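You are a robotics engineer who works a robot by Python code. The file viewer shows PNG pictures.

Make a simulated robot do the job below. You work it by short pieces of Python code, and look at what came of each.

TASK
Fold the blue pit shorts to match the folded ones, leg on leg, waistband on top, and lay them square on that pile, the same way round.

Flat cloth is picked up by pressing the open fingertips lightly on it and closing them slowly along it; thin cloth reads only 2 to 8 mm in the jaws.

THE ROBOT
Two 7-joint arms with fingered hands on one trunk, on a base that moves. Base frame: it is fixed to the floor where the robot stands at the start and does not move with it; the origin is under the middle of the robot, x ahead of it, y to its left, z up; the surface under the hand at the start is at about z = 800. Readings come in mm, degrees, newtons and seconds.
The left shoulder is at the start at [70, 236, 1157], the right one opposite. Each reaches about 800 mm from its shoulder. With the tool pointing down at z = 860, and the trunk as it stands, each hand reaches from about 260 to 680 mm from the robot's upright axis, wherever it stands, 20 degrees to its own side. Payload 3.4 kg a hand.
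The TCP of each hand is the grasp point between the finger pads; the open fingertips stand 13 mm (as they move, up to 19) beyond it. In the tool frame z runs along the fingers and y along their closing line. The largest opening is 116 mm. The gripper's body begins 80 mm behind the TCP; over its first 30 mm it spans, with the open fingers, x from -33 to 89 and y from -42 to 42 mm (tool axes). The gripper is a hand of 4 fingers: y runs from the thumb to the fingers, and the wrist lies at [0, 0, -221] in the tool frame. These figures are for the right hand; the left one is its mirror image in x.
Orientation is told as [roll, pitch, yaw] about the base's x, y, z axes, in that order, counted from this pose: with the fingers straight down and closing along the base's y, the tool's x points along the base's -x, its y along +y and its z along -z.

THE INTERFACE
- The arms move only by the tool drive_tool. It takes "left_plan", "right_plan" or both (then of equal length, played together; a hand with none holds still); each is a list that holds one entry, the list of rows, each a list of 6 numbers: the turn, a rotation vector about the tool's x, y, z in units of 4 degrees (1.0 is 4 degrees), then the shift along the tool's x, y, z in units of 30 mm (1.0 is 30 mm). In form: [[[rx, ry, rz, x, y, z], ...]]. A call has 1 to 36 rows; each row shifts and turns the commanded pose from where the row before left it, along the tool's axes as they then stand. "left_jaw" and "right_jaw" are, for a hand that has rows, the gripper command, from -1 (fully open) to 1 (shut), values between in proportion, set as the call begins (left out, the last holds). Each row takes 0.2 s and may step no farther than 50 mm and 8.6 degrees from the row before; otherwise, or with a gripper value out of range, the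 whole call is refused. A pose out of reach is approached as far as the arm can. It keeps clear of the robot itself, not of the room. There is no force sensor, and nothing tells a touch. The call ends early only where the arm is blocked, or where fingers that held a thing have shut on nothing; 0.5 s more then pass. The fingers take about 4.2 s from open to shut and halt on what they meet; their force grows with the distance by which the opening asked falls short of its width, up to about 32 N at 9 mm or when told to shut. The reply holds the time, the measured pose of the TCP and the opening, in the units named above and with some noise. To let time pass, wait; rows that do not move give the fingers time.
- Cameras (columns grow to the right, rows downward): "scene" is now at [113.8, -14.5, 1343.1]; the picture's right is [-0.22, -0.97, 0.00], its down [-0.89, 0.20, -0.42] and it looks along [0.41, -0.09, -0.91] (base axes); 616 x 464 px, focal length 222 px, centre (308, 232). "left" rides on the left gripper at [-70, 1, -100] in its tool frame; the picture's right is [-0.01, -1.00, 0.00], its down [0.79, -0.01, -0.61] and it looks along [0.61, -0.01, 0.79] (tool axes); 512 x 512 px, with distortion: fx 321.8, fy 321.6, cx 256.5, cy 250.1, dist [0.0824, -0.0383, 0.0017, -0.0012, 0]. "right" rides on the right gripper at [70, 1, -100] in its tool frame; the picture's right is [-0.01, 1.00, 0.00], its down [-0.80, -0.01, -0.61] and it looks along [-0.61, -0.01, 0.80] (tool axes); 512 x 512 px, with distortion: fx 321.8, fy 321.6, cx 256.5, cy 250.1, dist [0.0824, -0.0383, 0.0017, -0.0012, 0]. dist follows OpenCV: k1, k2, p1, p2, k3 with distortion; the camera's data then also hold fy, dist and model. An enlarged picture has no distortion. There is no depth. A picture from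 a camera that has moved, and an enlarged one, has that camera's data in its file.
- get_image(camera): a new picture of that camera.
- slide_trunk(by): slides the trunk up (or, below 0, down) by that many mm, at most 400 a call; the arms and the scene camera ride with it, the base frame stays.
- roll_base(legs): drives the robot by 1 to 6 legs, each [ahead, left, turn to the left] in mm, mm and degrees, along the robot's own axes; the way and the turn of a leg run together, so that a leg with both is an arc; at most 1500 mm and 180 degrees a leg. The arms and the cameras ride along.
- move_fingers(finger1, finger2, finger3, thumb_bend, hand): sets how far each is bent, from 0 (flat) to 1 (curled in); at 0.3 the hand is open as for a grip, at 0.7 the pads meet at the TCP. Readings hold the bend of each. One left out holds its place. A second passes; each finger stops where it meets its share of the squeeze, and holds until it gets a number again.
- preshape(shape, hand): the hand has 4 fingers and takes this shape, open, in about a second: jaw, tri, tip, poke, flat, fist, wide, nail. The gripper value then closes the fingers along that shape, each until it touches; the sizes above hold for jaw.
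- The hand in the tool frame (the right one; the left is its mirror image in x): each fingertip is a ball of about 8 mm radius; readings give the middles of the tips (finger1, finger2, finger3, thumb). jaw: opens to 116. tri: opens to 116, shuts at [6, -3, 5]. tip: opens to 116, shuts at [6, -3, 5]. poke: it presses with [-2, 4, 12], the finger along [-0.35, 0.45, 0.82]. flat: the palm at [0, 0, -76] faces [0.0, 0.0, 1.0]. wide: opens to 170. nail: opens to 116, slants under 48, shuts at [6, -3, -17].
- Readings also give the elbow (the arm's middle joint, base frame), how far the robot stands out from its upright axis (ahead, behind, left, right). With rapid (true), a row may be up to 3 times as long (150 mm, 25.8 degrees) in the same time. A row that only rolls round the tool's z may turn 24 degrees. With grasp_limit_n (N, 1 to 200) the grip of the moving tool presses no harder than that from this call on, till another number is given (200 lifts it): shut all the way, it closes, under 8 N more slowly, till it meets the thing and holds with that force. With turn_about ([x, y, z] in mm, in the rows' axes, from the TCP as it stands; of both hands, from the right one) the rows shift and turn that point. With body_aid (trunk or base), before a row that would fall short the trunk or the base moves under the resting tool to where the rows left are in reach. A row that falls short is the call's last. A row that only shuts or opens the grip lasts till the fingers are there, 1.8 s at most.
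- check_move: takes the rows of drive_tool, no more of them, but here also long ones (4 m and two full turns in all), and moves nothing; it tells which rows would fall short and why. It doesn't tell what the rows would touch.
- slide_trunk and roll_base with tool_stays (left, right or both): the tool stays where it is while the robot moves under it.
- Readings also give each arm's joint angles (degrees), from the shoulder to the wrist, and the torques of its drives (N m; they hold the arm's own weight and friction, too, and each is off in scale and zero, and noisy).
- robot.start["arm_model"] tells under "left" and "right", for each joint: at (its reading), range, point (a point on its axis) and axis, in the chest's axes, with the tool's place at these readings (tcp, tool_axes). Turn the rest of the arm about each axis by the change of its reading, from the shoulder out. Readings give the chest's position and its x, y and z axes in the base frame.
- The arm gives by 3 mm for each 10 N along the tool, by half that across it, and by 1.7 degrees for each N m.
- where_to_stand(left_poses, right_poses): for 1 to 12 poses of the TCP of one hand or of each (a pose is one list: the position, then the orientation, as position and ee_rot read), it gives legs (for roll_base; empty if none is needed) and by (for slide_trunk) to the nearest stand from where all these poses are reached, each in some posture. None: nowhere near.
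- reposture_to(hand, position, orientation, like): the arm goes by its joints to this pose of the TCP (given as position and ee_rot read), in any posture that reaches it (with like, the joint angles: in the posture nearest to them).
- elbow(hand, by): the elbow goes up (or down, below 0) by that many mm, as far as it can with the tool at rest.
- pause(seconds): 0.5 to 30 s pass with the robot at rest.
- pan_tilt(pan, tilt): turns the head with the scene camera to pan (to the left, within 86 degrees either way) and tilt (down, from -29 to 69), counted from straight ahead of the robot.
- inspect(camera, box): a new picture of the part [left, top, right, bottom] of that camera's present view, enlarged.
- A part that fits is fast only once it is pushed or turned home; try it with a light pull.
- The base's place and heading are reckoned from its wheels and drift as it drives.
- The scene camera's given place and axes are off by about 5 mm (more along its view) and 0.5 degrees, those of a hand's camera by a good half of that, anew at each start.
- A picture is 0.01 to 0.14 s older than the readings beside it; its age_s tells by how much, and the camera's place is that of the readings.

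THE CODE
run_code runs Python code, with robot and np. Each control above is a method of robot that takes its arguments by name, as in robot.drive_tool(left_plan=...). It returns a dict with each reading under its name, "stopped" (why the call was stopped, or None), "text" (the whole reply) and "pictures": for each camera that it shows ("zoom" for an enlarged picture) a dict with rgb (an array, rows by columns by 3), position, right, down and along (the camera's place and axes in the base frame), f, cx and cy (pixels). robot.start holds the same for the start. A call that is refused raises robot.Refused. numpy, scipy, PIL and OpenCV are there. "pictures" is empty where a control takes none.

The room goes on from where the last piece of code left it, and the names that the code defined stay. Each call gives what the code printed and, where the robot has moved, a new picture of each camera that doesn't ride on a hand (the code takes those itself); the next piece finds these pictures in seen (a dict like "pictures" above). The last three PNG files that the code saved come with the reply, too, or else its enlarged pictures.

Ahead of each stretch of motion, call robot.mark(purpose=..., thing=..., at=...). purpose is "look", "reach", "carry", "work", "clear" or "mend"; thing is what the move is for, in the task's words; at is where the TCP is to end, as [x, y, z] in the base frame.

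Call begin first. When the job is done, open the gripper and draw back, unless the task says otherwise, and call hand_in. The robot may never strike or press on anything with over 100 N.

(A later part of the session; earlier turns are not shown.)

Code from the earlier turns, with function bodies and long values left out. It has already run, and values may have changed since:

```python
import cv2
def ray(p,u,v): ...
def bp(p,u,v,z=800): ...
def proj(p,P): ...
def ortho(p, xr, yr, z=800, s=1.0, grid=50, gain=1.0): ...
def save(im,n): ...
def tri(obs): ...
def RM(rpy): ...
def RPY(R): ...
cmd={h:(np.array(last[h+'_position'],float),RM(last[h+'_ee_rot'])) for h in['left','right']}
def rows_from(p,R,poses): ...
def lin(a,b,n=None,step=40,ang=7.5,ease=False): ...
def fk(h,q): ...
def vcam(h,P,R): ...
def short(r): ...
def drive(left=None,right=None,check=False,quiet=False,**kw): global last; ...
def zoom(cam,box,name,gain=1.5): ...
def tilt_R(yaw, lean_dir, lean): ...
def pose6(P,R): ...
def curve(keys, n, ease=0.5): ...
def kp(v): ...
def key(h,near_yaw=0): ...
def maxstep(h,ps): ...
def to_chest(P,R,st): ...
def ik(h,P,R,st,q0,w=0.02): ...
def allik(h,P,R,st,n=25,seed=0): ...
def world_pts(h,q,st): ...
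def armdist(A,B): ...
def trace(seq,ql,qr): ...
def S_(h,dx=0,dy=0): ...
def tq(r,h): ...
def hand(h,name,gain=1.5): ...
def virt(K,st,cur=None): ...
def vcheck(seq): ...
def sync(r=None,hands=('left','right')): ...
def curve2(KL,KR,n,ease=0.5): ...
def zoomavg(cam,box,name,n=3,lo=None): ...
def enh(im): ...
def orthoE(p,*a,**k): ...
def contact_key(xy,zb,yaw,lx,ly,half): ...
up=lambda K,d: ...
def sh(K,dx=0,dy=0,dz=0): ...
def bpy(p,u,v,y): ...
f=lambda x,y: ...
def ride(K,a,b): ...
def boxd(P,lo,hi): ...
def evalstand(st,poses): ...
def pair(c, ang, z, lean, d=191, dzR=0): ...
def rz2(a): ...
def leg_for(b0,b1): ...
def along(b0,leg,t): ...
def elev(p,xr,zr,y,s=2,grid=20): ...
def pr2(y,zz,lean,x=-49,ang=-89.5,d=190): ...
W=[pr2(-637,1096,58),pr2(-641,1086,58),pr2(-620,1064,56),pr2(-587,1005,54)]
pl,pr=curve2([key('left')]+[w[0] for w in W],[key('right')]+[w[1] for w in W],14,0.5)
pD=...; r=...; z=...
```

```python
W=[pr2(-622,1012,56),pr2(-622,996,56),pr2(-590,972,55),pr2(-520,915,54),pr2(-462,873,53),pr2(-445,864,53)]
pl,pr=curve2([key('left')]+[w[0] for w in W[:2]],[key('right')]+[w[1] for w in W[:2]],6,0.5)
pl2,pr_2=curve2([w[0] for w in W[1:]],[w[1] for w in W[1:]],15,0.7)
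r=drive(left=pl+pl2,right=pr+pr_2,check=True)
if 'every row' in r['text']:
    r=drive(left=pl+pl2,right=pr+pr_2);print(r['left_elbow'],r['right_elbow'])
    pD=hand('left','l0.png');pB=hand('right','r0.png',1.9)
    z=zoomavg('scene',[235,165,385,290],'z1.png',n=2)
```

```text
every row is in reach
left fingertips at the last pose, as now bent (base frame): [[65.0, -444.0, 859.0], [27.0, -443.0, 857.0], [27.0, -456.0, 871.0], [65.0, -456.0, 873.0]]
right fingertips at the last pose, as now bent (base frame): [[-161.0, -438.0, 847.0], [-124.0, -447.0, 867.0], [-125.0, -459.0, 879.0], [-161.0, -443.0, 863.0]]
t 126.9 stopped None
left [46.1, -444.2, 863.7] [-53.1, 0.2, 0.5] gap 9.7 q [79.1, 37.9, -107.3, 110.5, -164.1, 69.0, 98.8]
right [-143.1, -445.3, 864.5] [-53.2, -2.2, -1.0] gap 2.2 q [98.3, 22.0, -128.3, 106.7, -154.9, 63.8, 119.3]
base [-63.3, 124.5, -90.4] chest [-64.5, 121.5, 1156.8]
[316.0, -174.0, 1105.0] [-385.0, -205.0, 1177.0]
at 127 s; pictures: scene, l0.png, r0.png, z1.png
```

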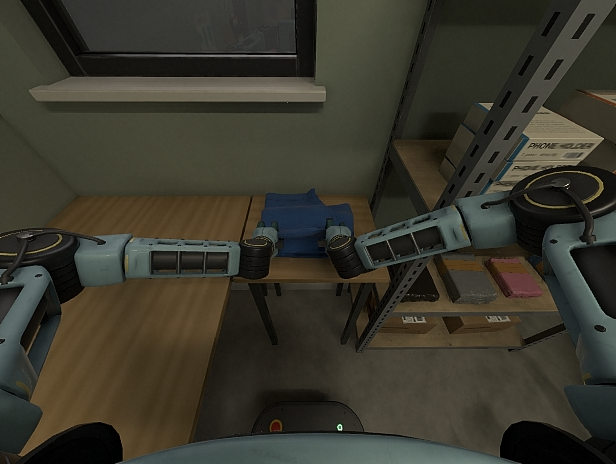

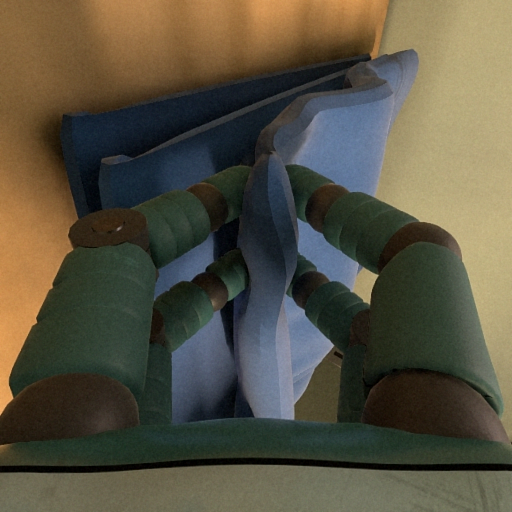

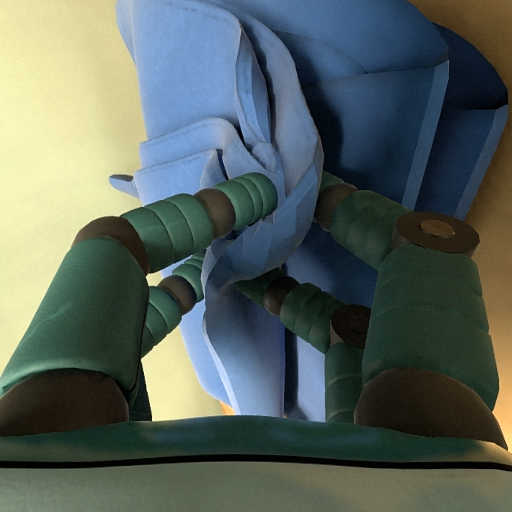

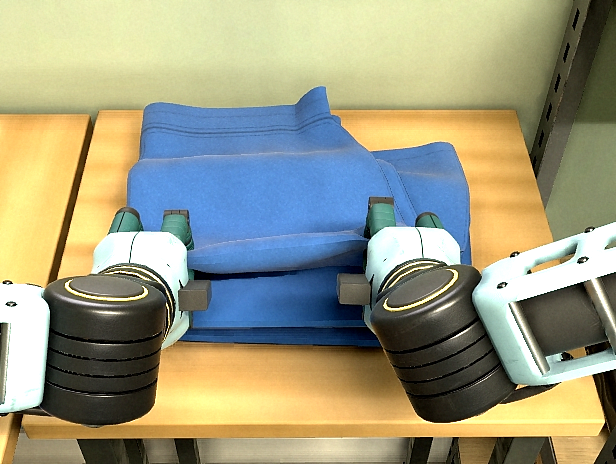

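```python
z=zoomavg('scene',[250,180,365,266],'z1.png',n=3)
save(orthoE(z,(-260,140),(-740,-340),z=832,s=2.2,grid=20),'o1.png')
zl=zoomavg('left',[230,20,440,230],'z2.png',n=2)
for dy in(20,35,50):
    W=pr2(-445+dy,858,50)
    pl,pr=curve2([key('left'),W[0]],[key('right'),W[1]],4)
    r=robot.check_move(left_plan=[rows_from(*cmd['left'],pl)],right_plan=[rows_from(*cmd['right'],pr)]);print(dy,r['text'].split('\n')[0])
```

```text
20 every row is in reach
35 every row is in reach
50 every row is in reach
at 127 s; pictures: scene, z1.png, o1.png, z2.png
```

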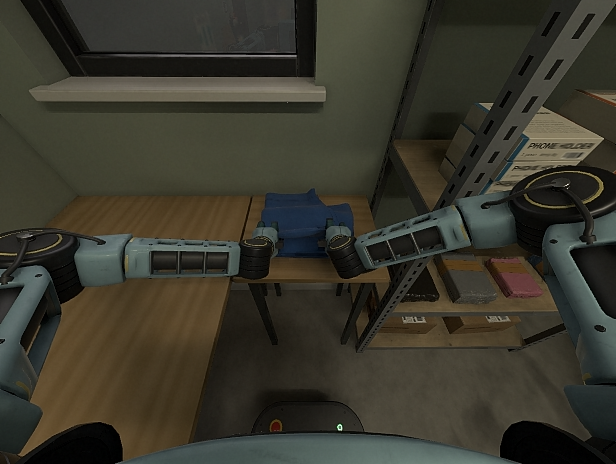

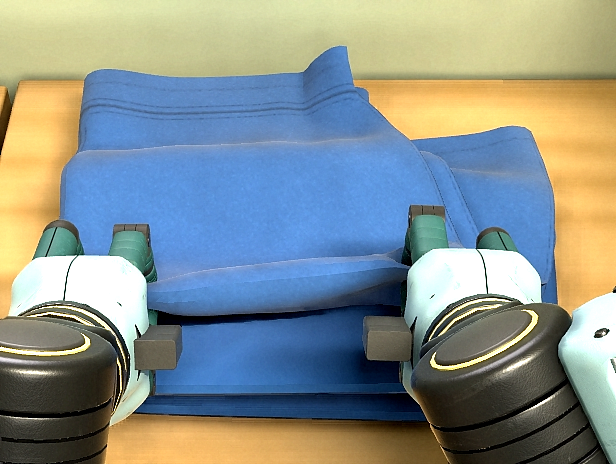

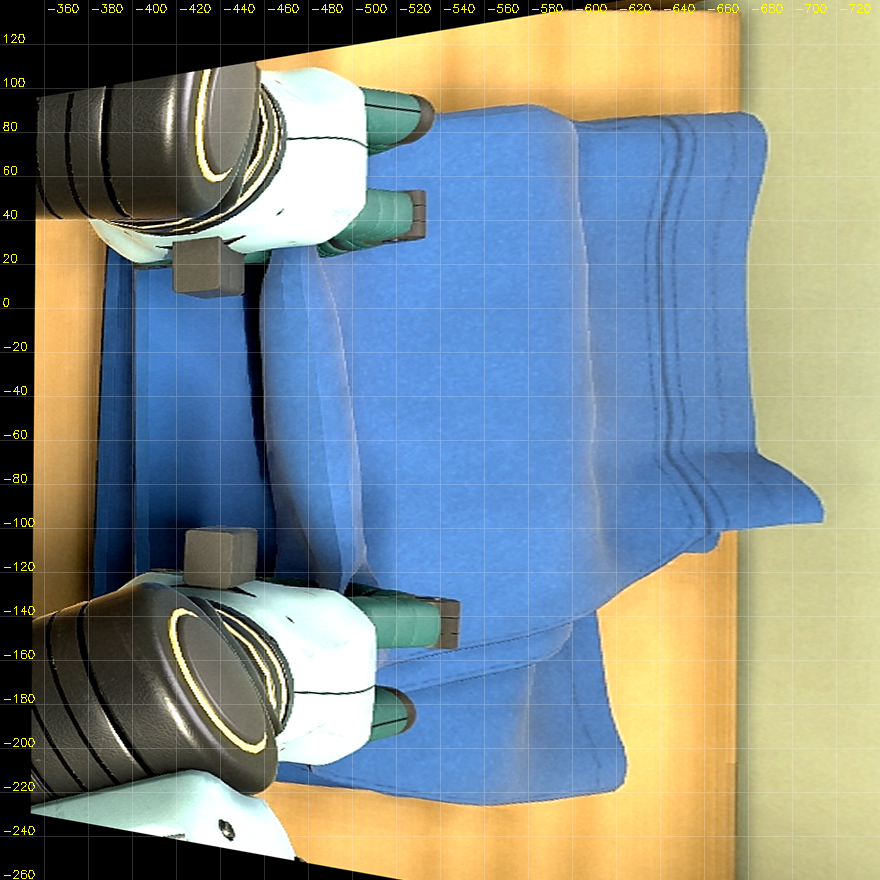

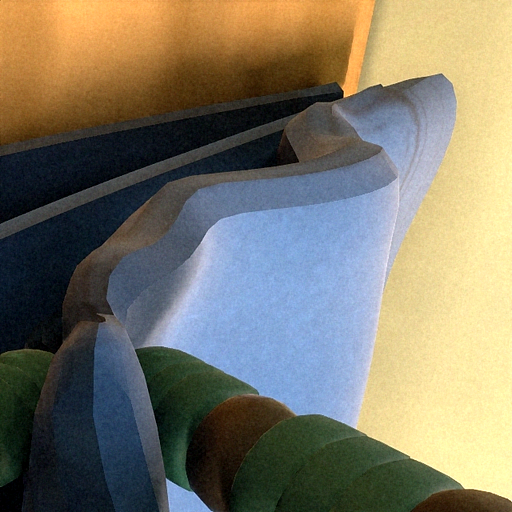

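```python
W=pr2(-420,860,50)
pl,pr=curve2([key('left'),W[0]],[key('right'),W[1]],6,0.7)
r=drive(left=pl,right=pr);print(r['left_elbow'],r['right_elbow'])
z=zoomavg('scene',[250,180,365,266],'z1.png',n=3)
save(orthoE(z,(-260,140),(-740,-340),z=832,s=2.2,grid=20),'o1.png')
pD=hand('left','l0.png')
```

```text
t 128.7 stopped None
left [45.1, -418.5, 860.0] [-50.0, 0.0, 0.6] gap 9.7 q [80.1, 38.9, -108.3, 114.9, -161.2, 71.7, 99.1]
right [-143.8, -420.6, 860.1] [-50.0, -2.1, -0.9] gap 2.2 q [99.6, 23.0, -128.7, 111.2, -152.1, 64.8, 119.3]
base [-63.3, 124.4, -90.4] chest [-64.6, 121.4, 1156.6]
[320.0, -172.0, 1108.1] [-389.0, -203.0, 1182.0]
at 129 s; pictures: scene, z1.png, o1.png, l0.png
```

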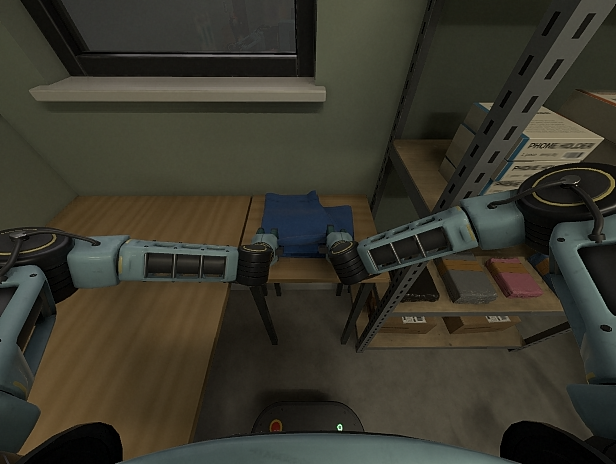

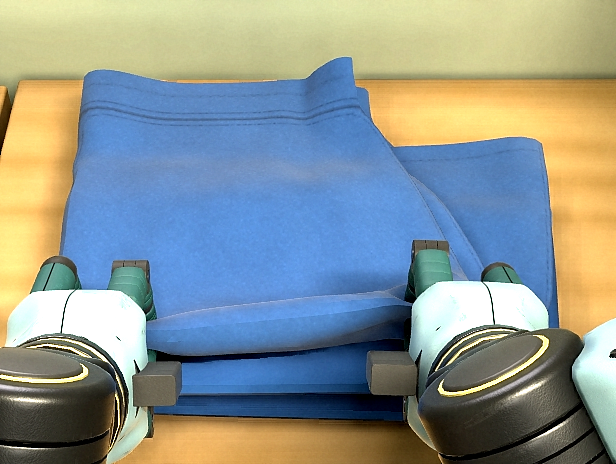

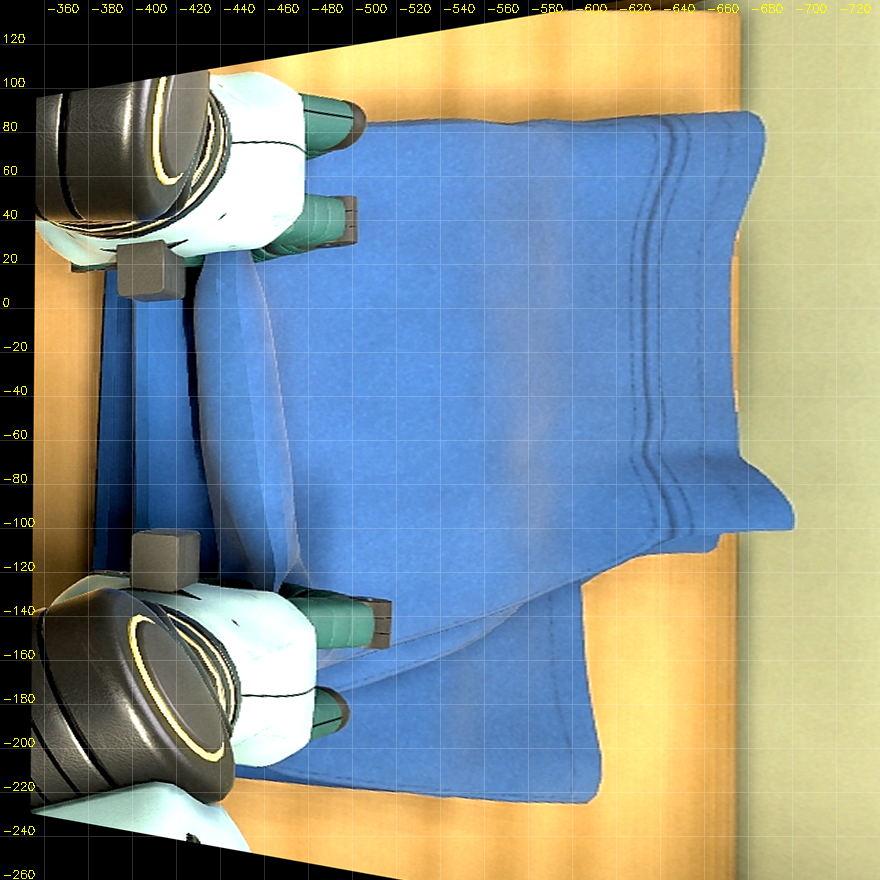

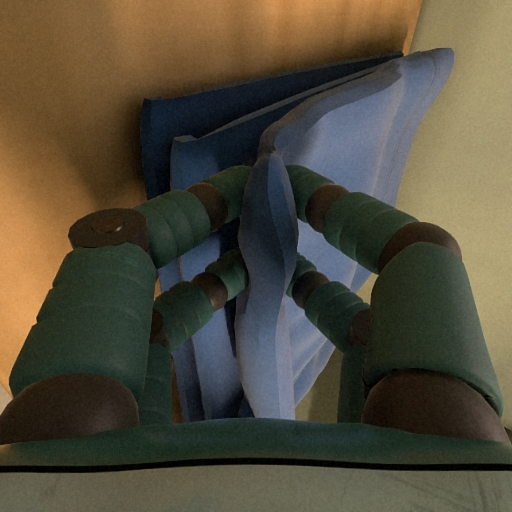

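```python
W0=pr2(-420,857,50);W1=pr2(-385,862,47);W2=pr2(-360,885,42)
pl,pr=curve2([key('left'),W0[0]],[key('right'),W0[1]],2)
pl+=[pl[-1]]*5;pr+=[pr[-1]]*5
a,b=curve2([W0[0],W1[0],W2[0]],[W0[1],W1[1],W2[1]],9,0.8)
r=drive(left=pl+a,right=pr+b,check=True)
if 'every row' in r['text']:
    robot.mark(purpose="clear",thing="let go of the blue pit shorts on the pile",at=W2[1][:3])
    r=drive(left=pl+a,right=pr+b,left_jaw=0.2,right_jaw=0.2);print(r['left_elbow'],r['right_elbow']);tq(r,'right')
    z=zoomavg('scene',[250,180,365,266],'z1.png',n=3)
    pD=hand('left','l0.png');pB=hand('right','r0.png',1.7)
```

```text
every row is in reach
left fingertips at the last pose, as now bent (base frame): [[65.0, -358.0, 880.0], [27.0, -357.0, 878.0], [27.0, -371.0, 889.0], [65.0, -372.0, 891.0]]
right fingertips at the last pose, as now bent (base frame): [[-161.0, -350.0, 869.0], [-124.0, -362.0, 887.0], [-125.0, -377.0, 897.0], [-161.0, -357.0, 884.0]]
t 132.5 stopped None
left [45.9, -359.0, 884.6] [-41.9, 0.1, 0.4] gap 47.9 q [83.3, 43.4, -105.3, 127.0, -149.3, 78.5, 96.4]
right [-143.2, -360.5, 884.9] [-41.9, -1.5, -1.1] gap 46.6 q [105.4, 26.5, -125.6, 122.9, -139.5, 68.6, 115.7]
base [-63.3, 124.5, -90.4] chest [-64.5, 122.0, 1157.9]
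[337.0, -163.0, 1125.0] [-404.0, -193.0, 1210.0]
right cmd [-144.  -360.8  885. ] meas [-143.2, -360.5, 884.9] [-41.9, -1.5, -1.1] gap 46.6 tq [10.42, 0.07, 3.83, -0.93, -0.44, 0.13, 0.05] tips [[18.8, 30.9, 3.9], [-18.9, 31.5, 3.7], [-19.0, -31.7, 4.3], [18.7, -30.5, 4.5]]
at 133 s; pictures: scene, z1.png, l0.png, r0.png
```

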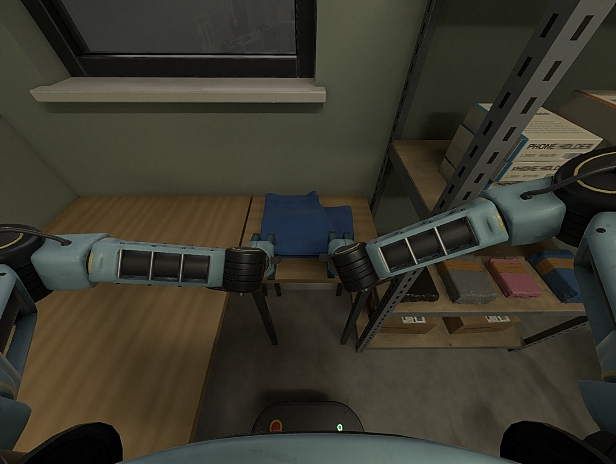

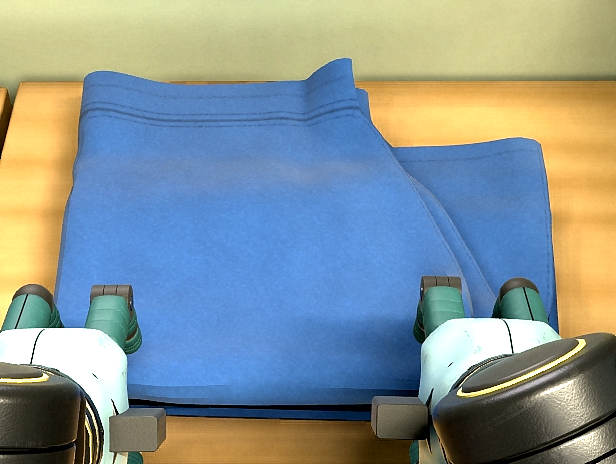

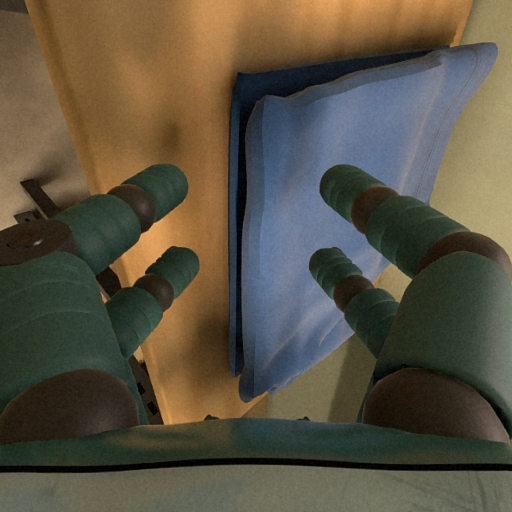

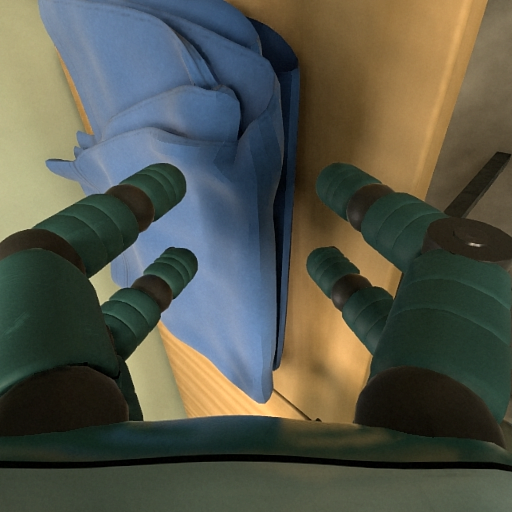

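```python
KL=[60,-400,1090,0,0,-22];KR=[-140,-400,1090,0,0,-22]
pl,pr=curve2([key('left'),[50,-362,960,0,0,-35],KL],[key('right'),[-142,-362,960,-1,0,-35],KR],10,0.7)
r=drive(left=pl,right=pr,check=True)
if 'every row' in r['text']:
    robot.mark(purpose="clear",thing="draw back from the pile",at=KR[:3])
    r=drive(left=pl,right=pr);print(r['left_elbow'],r['right_elbow'])
    z=zoomavg('scene',[250,180,365,266],'z1.png',n=3)
    pD=hand('left','l0.png');pB=hand('right','r0.png',1.7)
```

```text
every row is in reach
left fingertips at the last pose, as now bent (base frame): [[79.0, -371.0, 1074.0], [41.0, -372.0, 1074.0], [41.0, -431.0, 1098.0], [79.0, -431.0, 1098.0]]
right fingertips at the last pose, as now bent (base frame): [[-158.0, -372.0, 1074.0], [-120.0, -372.0, 1074.0], [-120.0, -431.0, 1097.0], [-158.0, -430.0, 1097.0]]
t 135.1 stopped None
left [59.4, -398.8, 1090.1] [-21.9, 0.2, -0.1] gap 47.9 q [105.1, 38.8, -83.2, 102.3, -94.7, 93.5, 63.5]
right [-138.8, -399.0, 1090.2] [-22.2, -0.2, 0.1] gap 46.6 q [122.8, 27.6, -104.2, 97.1, -81.7, 79.4, 67.2]
base [-63.3, 124.5, -90.4] chest [-64.5, 121.6, 1157.0]
[318.0, -170.0, 1220.9] [-405.0, -161.0, 1290.0]
at 135 s; pictures: scene, z1.png, l0.png, r0.png
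```

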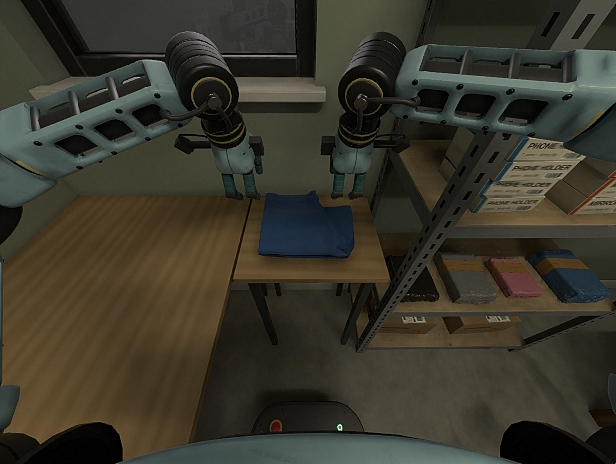

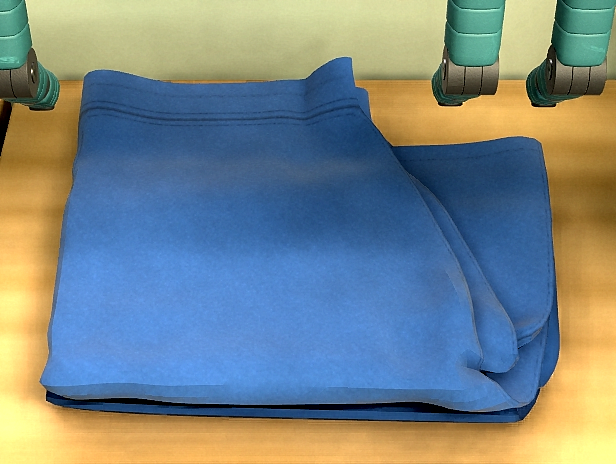

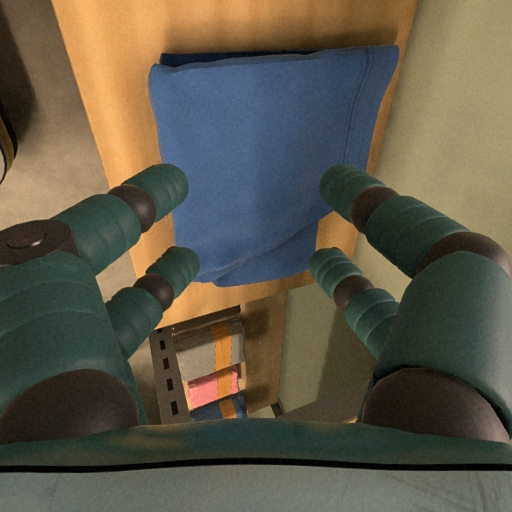

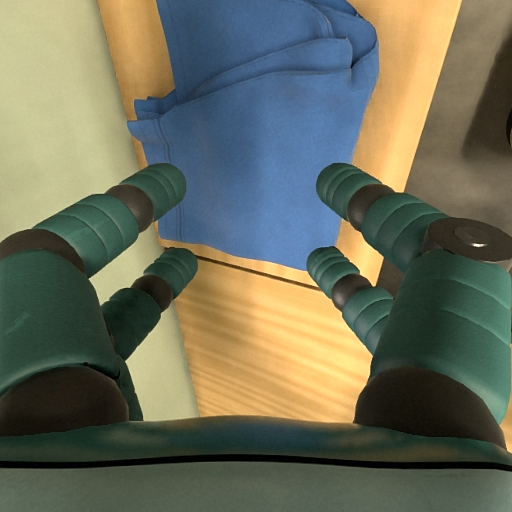

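```python
outl=np.array([[83,-677],[-108,-678],[-110,-640],[-128,-607],[-205,-610],[-200,-411],[73,-411],[83,-677]],float)
def withoutline(p,zp,name):
    s=2.2;im=orthoE(p,(-260,140),(-740,-340),z=zp,s=s,grid=20)
    pts=np.stack([(-340-outl[:,1])*s,(140-outl[:,0])*s],1).astype(np.int32)
    cv2.polylines(im,[pts],False,(255,0,0),1);save(im,name)
zr=zoomavg('right',[110,0,400,200],'z2.png',n=3)
withoutline(pB,832,'o2.png');withoutline(pD,834,'o1.png')
print('waist corner top',tri([(z,351,57),(pB,127,122)]))
print('waist corner under',tri([(z,366,89),(pB,134,100)]))
print('waist centre',tri([(z,86,72),(pD,398,46)]))
print('fold centre',tri([(z,42,380),(pD,151,69)]))
print('dimple',tri([(z,478,372),(pB,352,66)]))
print('2nd layer corner',tri([(z,517,362),(pB,349,40)]))
```

```text
waist corner top (array([ -96.9, -645.4,  876.5]), [array([-1.2, -2.1]), array([ 1.1, -0.8])])
waist corner under (array([-109. , -667.1,  831.9]), [array([-1.4, -2.2]), array([ 1.1, -1. ])])
waist centre (array([  86.3, -668.6,  843.1]), [array([-1.4,  2.3]), array([1.1, 1. ])])
fold centre (array([  77.7, -397.7,  848.9]), [array([-2.3,  1.6]), array([1.2, 1.5])])
dimple (array([-160.3, -407.2,  842.9]), [array([-1.5, -0.6]), array([ 0.7, -1. ])])
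2nd layer corner (array([-180.7, -412. ,  846.4]), [array([-3.8, -1.7]), array([ 1.7, -2.9])])
at 135 s; pictures: z2.png, o2.png, o1.png
```

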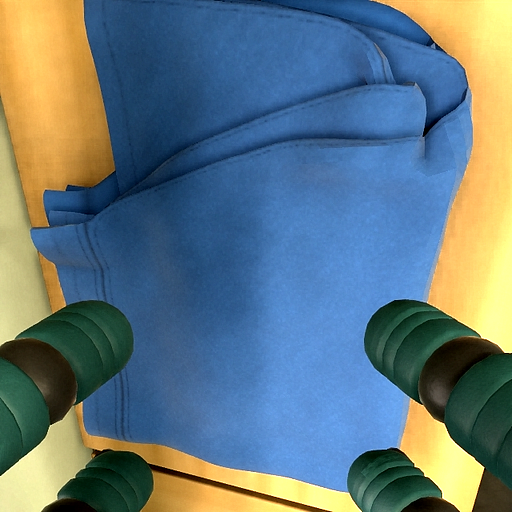

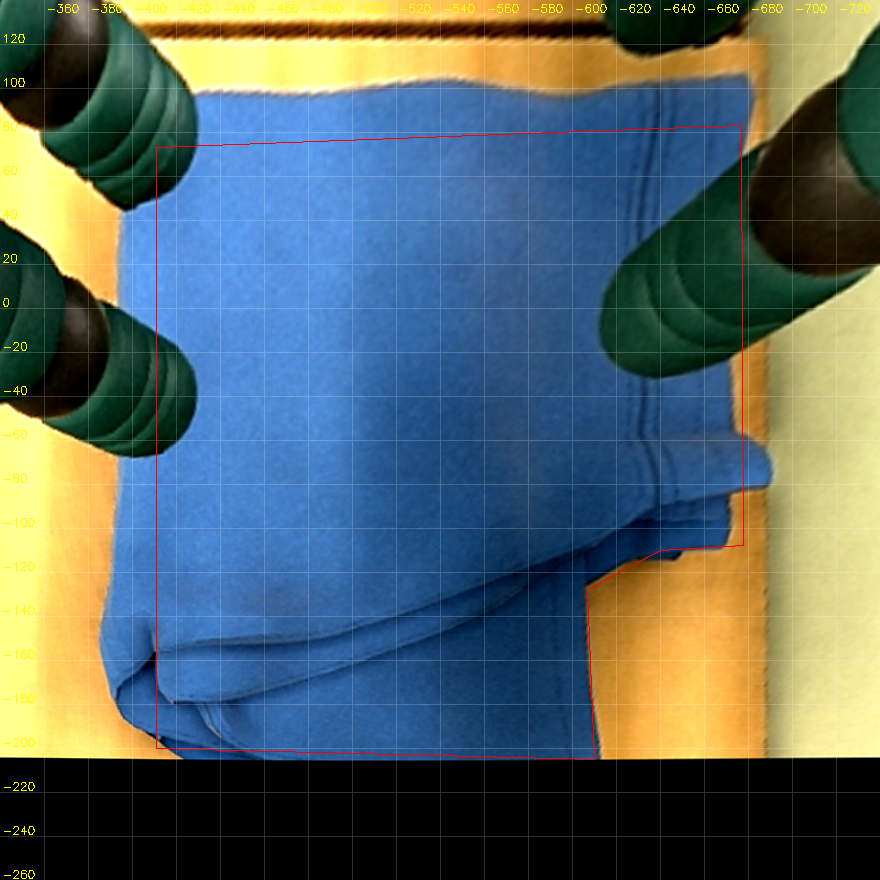

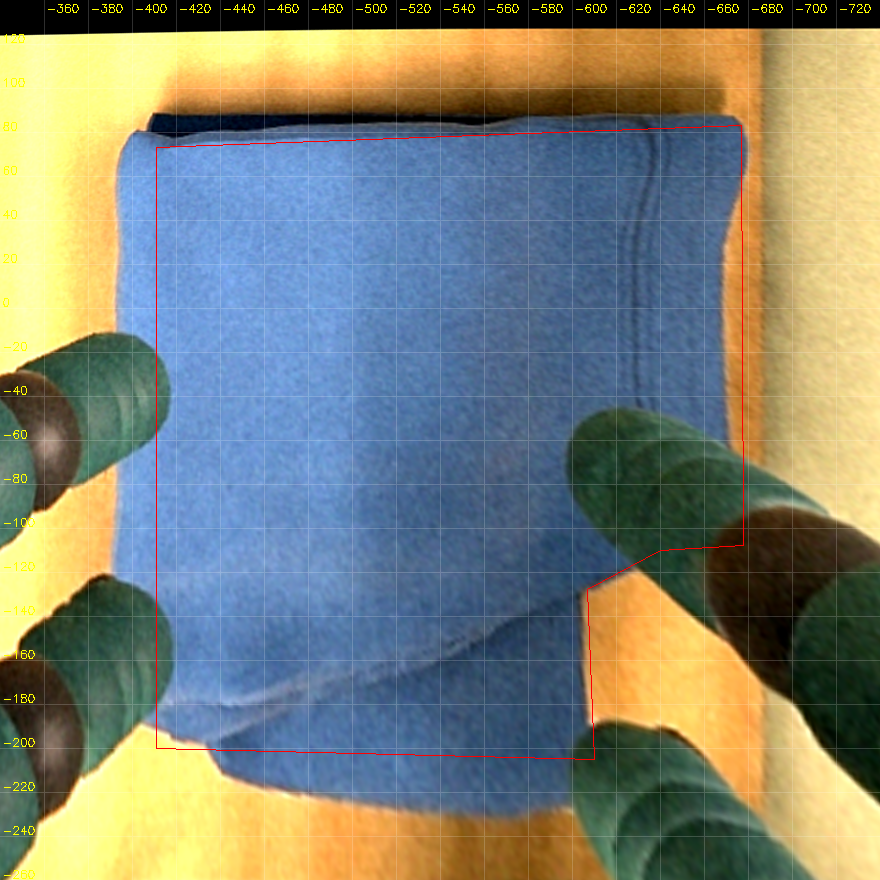

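```python
r=robot.pause(seconds=4);last=r
z=zoomavg('scene',[285,182,335,220],'z1.png',n=4)
zr=zoomavg('right',[115,70,205,160],'z2.png',n=3)
```

```text
at 139 s; pictures: scene, z1.png, z2.png
```

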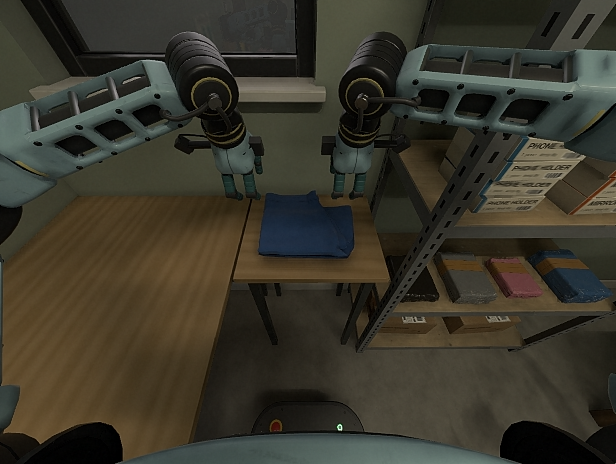

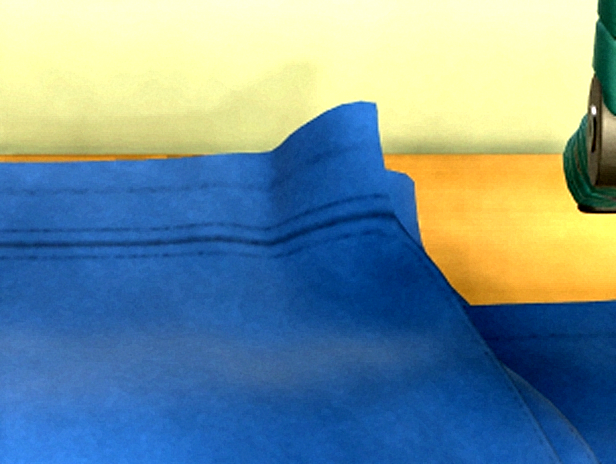

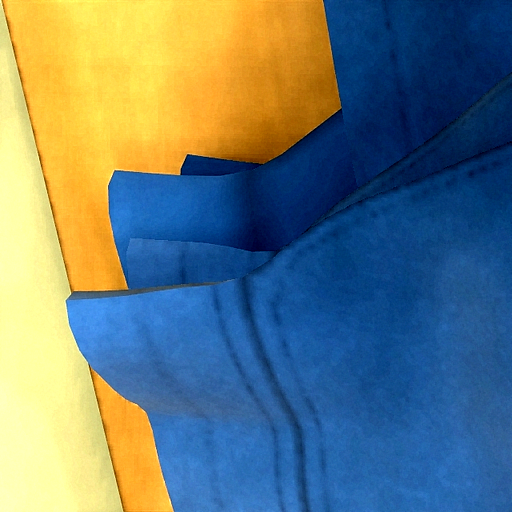

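```python
print('corner',tri([(z,376,102),(zr,71,292)]))
print('base',tri([(z,275,149),(zr,145,408)]))
print('seam edge',tri([(z,392,217),(zr,243,280)]))
print('seam base',tri([(z,270,243),(zr,292,425)]))
print('pile corner',tri([(z,413,177),(zr,113,171)]))
print('2nd',bp(zr,132,239,828),bp(zr,132,239,835))
```

```text
corner (array([ -97.5, -646.6,  874.5]), [array([-1.2, -2.4]), array([ 3., -2.])])
base (array([ -67.6, -650.1,  855.6]), [array([-2.5, -5. ]), array([ 5.9, -4.2])])
seam edge (array([-100.6, -612.4,  861.2]), [array([-3.8, -6.1]), array([ 7.5, -6.5])])
seam base (array([ -65.7, -617.1,  847.6]), [array([-3.4, -6. ]), array([ 6.9, -5.5])])
pile corner (array([-110.2, -665.9,  831.7]), [array([-2.6, -4.3]), array([ 5.3, -4.3])])
2nd [ -93.7 -669.6  828. ] [ -96.  -663.5  835. ]
at 139 s; pictures: none, as the robot has not moved
```

```python
KL=[90,-345,1110,0,0,-15];KR=[-150,-345,1110,0,0,-15]
pl,pr=curve2([key('left'),KL],[key('right'),KR],12,0.7)
r=drive(left=pl,right=pr,check=True)
if 'every row' in r['text']:
    robot.mark(purpose="clear",thing="draw back from the pile",at=KR[:3])
    r=drive(left=pl,right=pr,left_jaw=-1,right_jaw=-1);print(r['right_elbow'])
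    z=zoomavg('scene',[240,175,380,285],'z1.png',n=3)
    pD=hand('left','l0.png');pB=hand('right','r0.png',1.7)
```

```text
every row is in reach
left fingertips at the last pose, as now bent (base frame): [[109.0, -315.0, 1097.0], [71.0, -316.0, 1097.0], [71.0, -377.0, 1114.0], [109.0, -377.0, 1114.0]]
right fingertips at the last pose, as now bent (base frame): [[-168.0, -315.0, 1098.0], [-130.0, -315.0, 1098.0], [-130.0, -376.0, 1113.0], [-168.0, -376.0, 1113.0]]
t 141.9 stopped None
left [90.2, -344.8, 1109.7] [-15.2, 0.0, 0.0] gap 115.9 q [107.2, 45.4, -79.3, 108.4, -84.9, 101.0, 63.9]
right [-149.5, -344.3, 1109.8] [-15.2, 0.0, 0.1] gap 115.9 q [125.6, 31.6, -100.5, 102.3, -73.1, 86.6, 68.2]
base [-63.3, 124.5, -90.4] chest [-64.5, 122.0, 1157.0]
[-422.0, -147.0, 1297.0]
at 142 s; pictures: scene, z1.png, l0.png, r0.png
```

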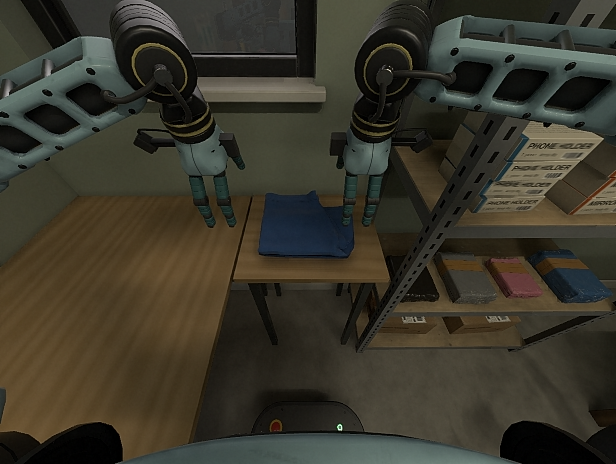

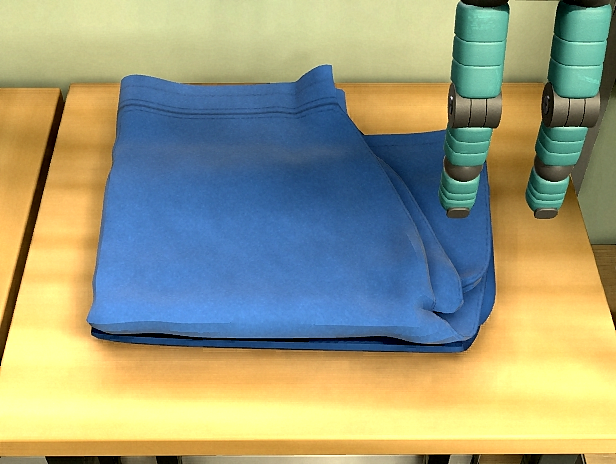

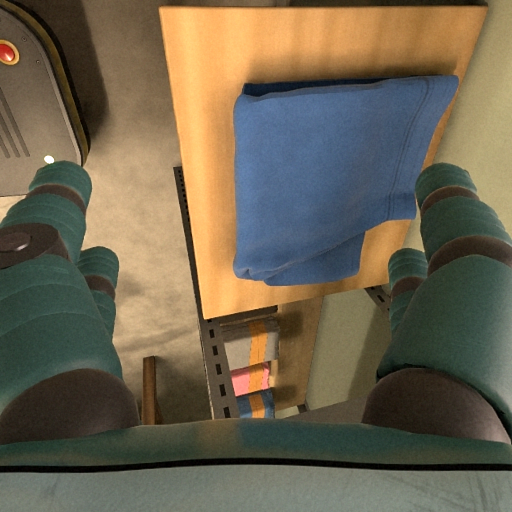

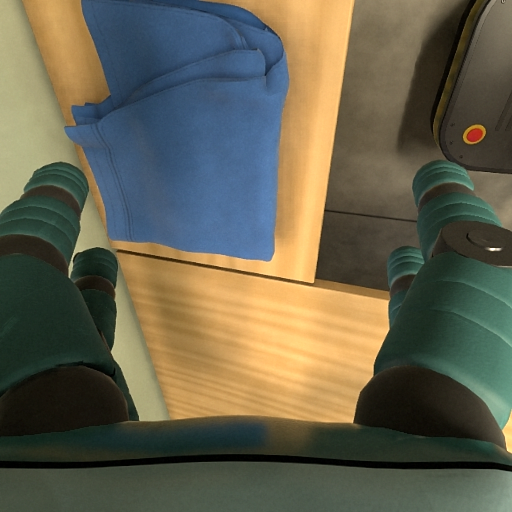

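Request:
hand_in()

```text
Handed in.
```

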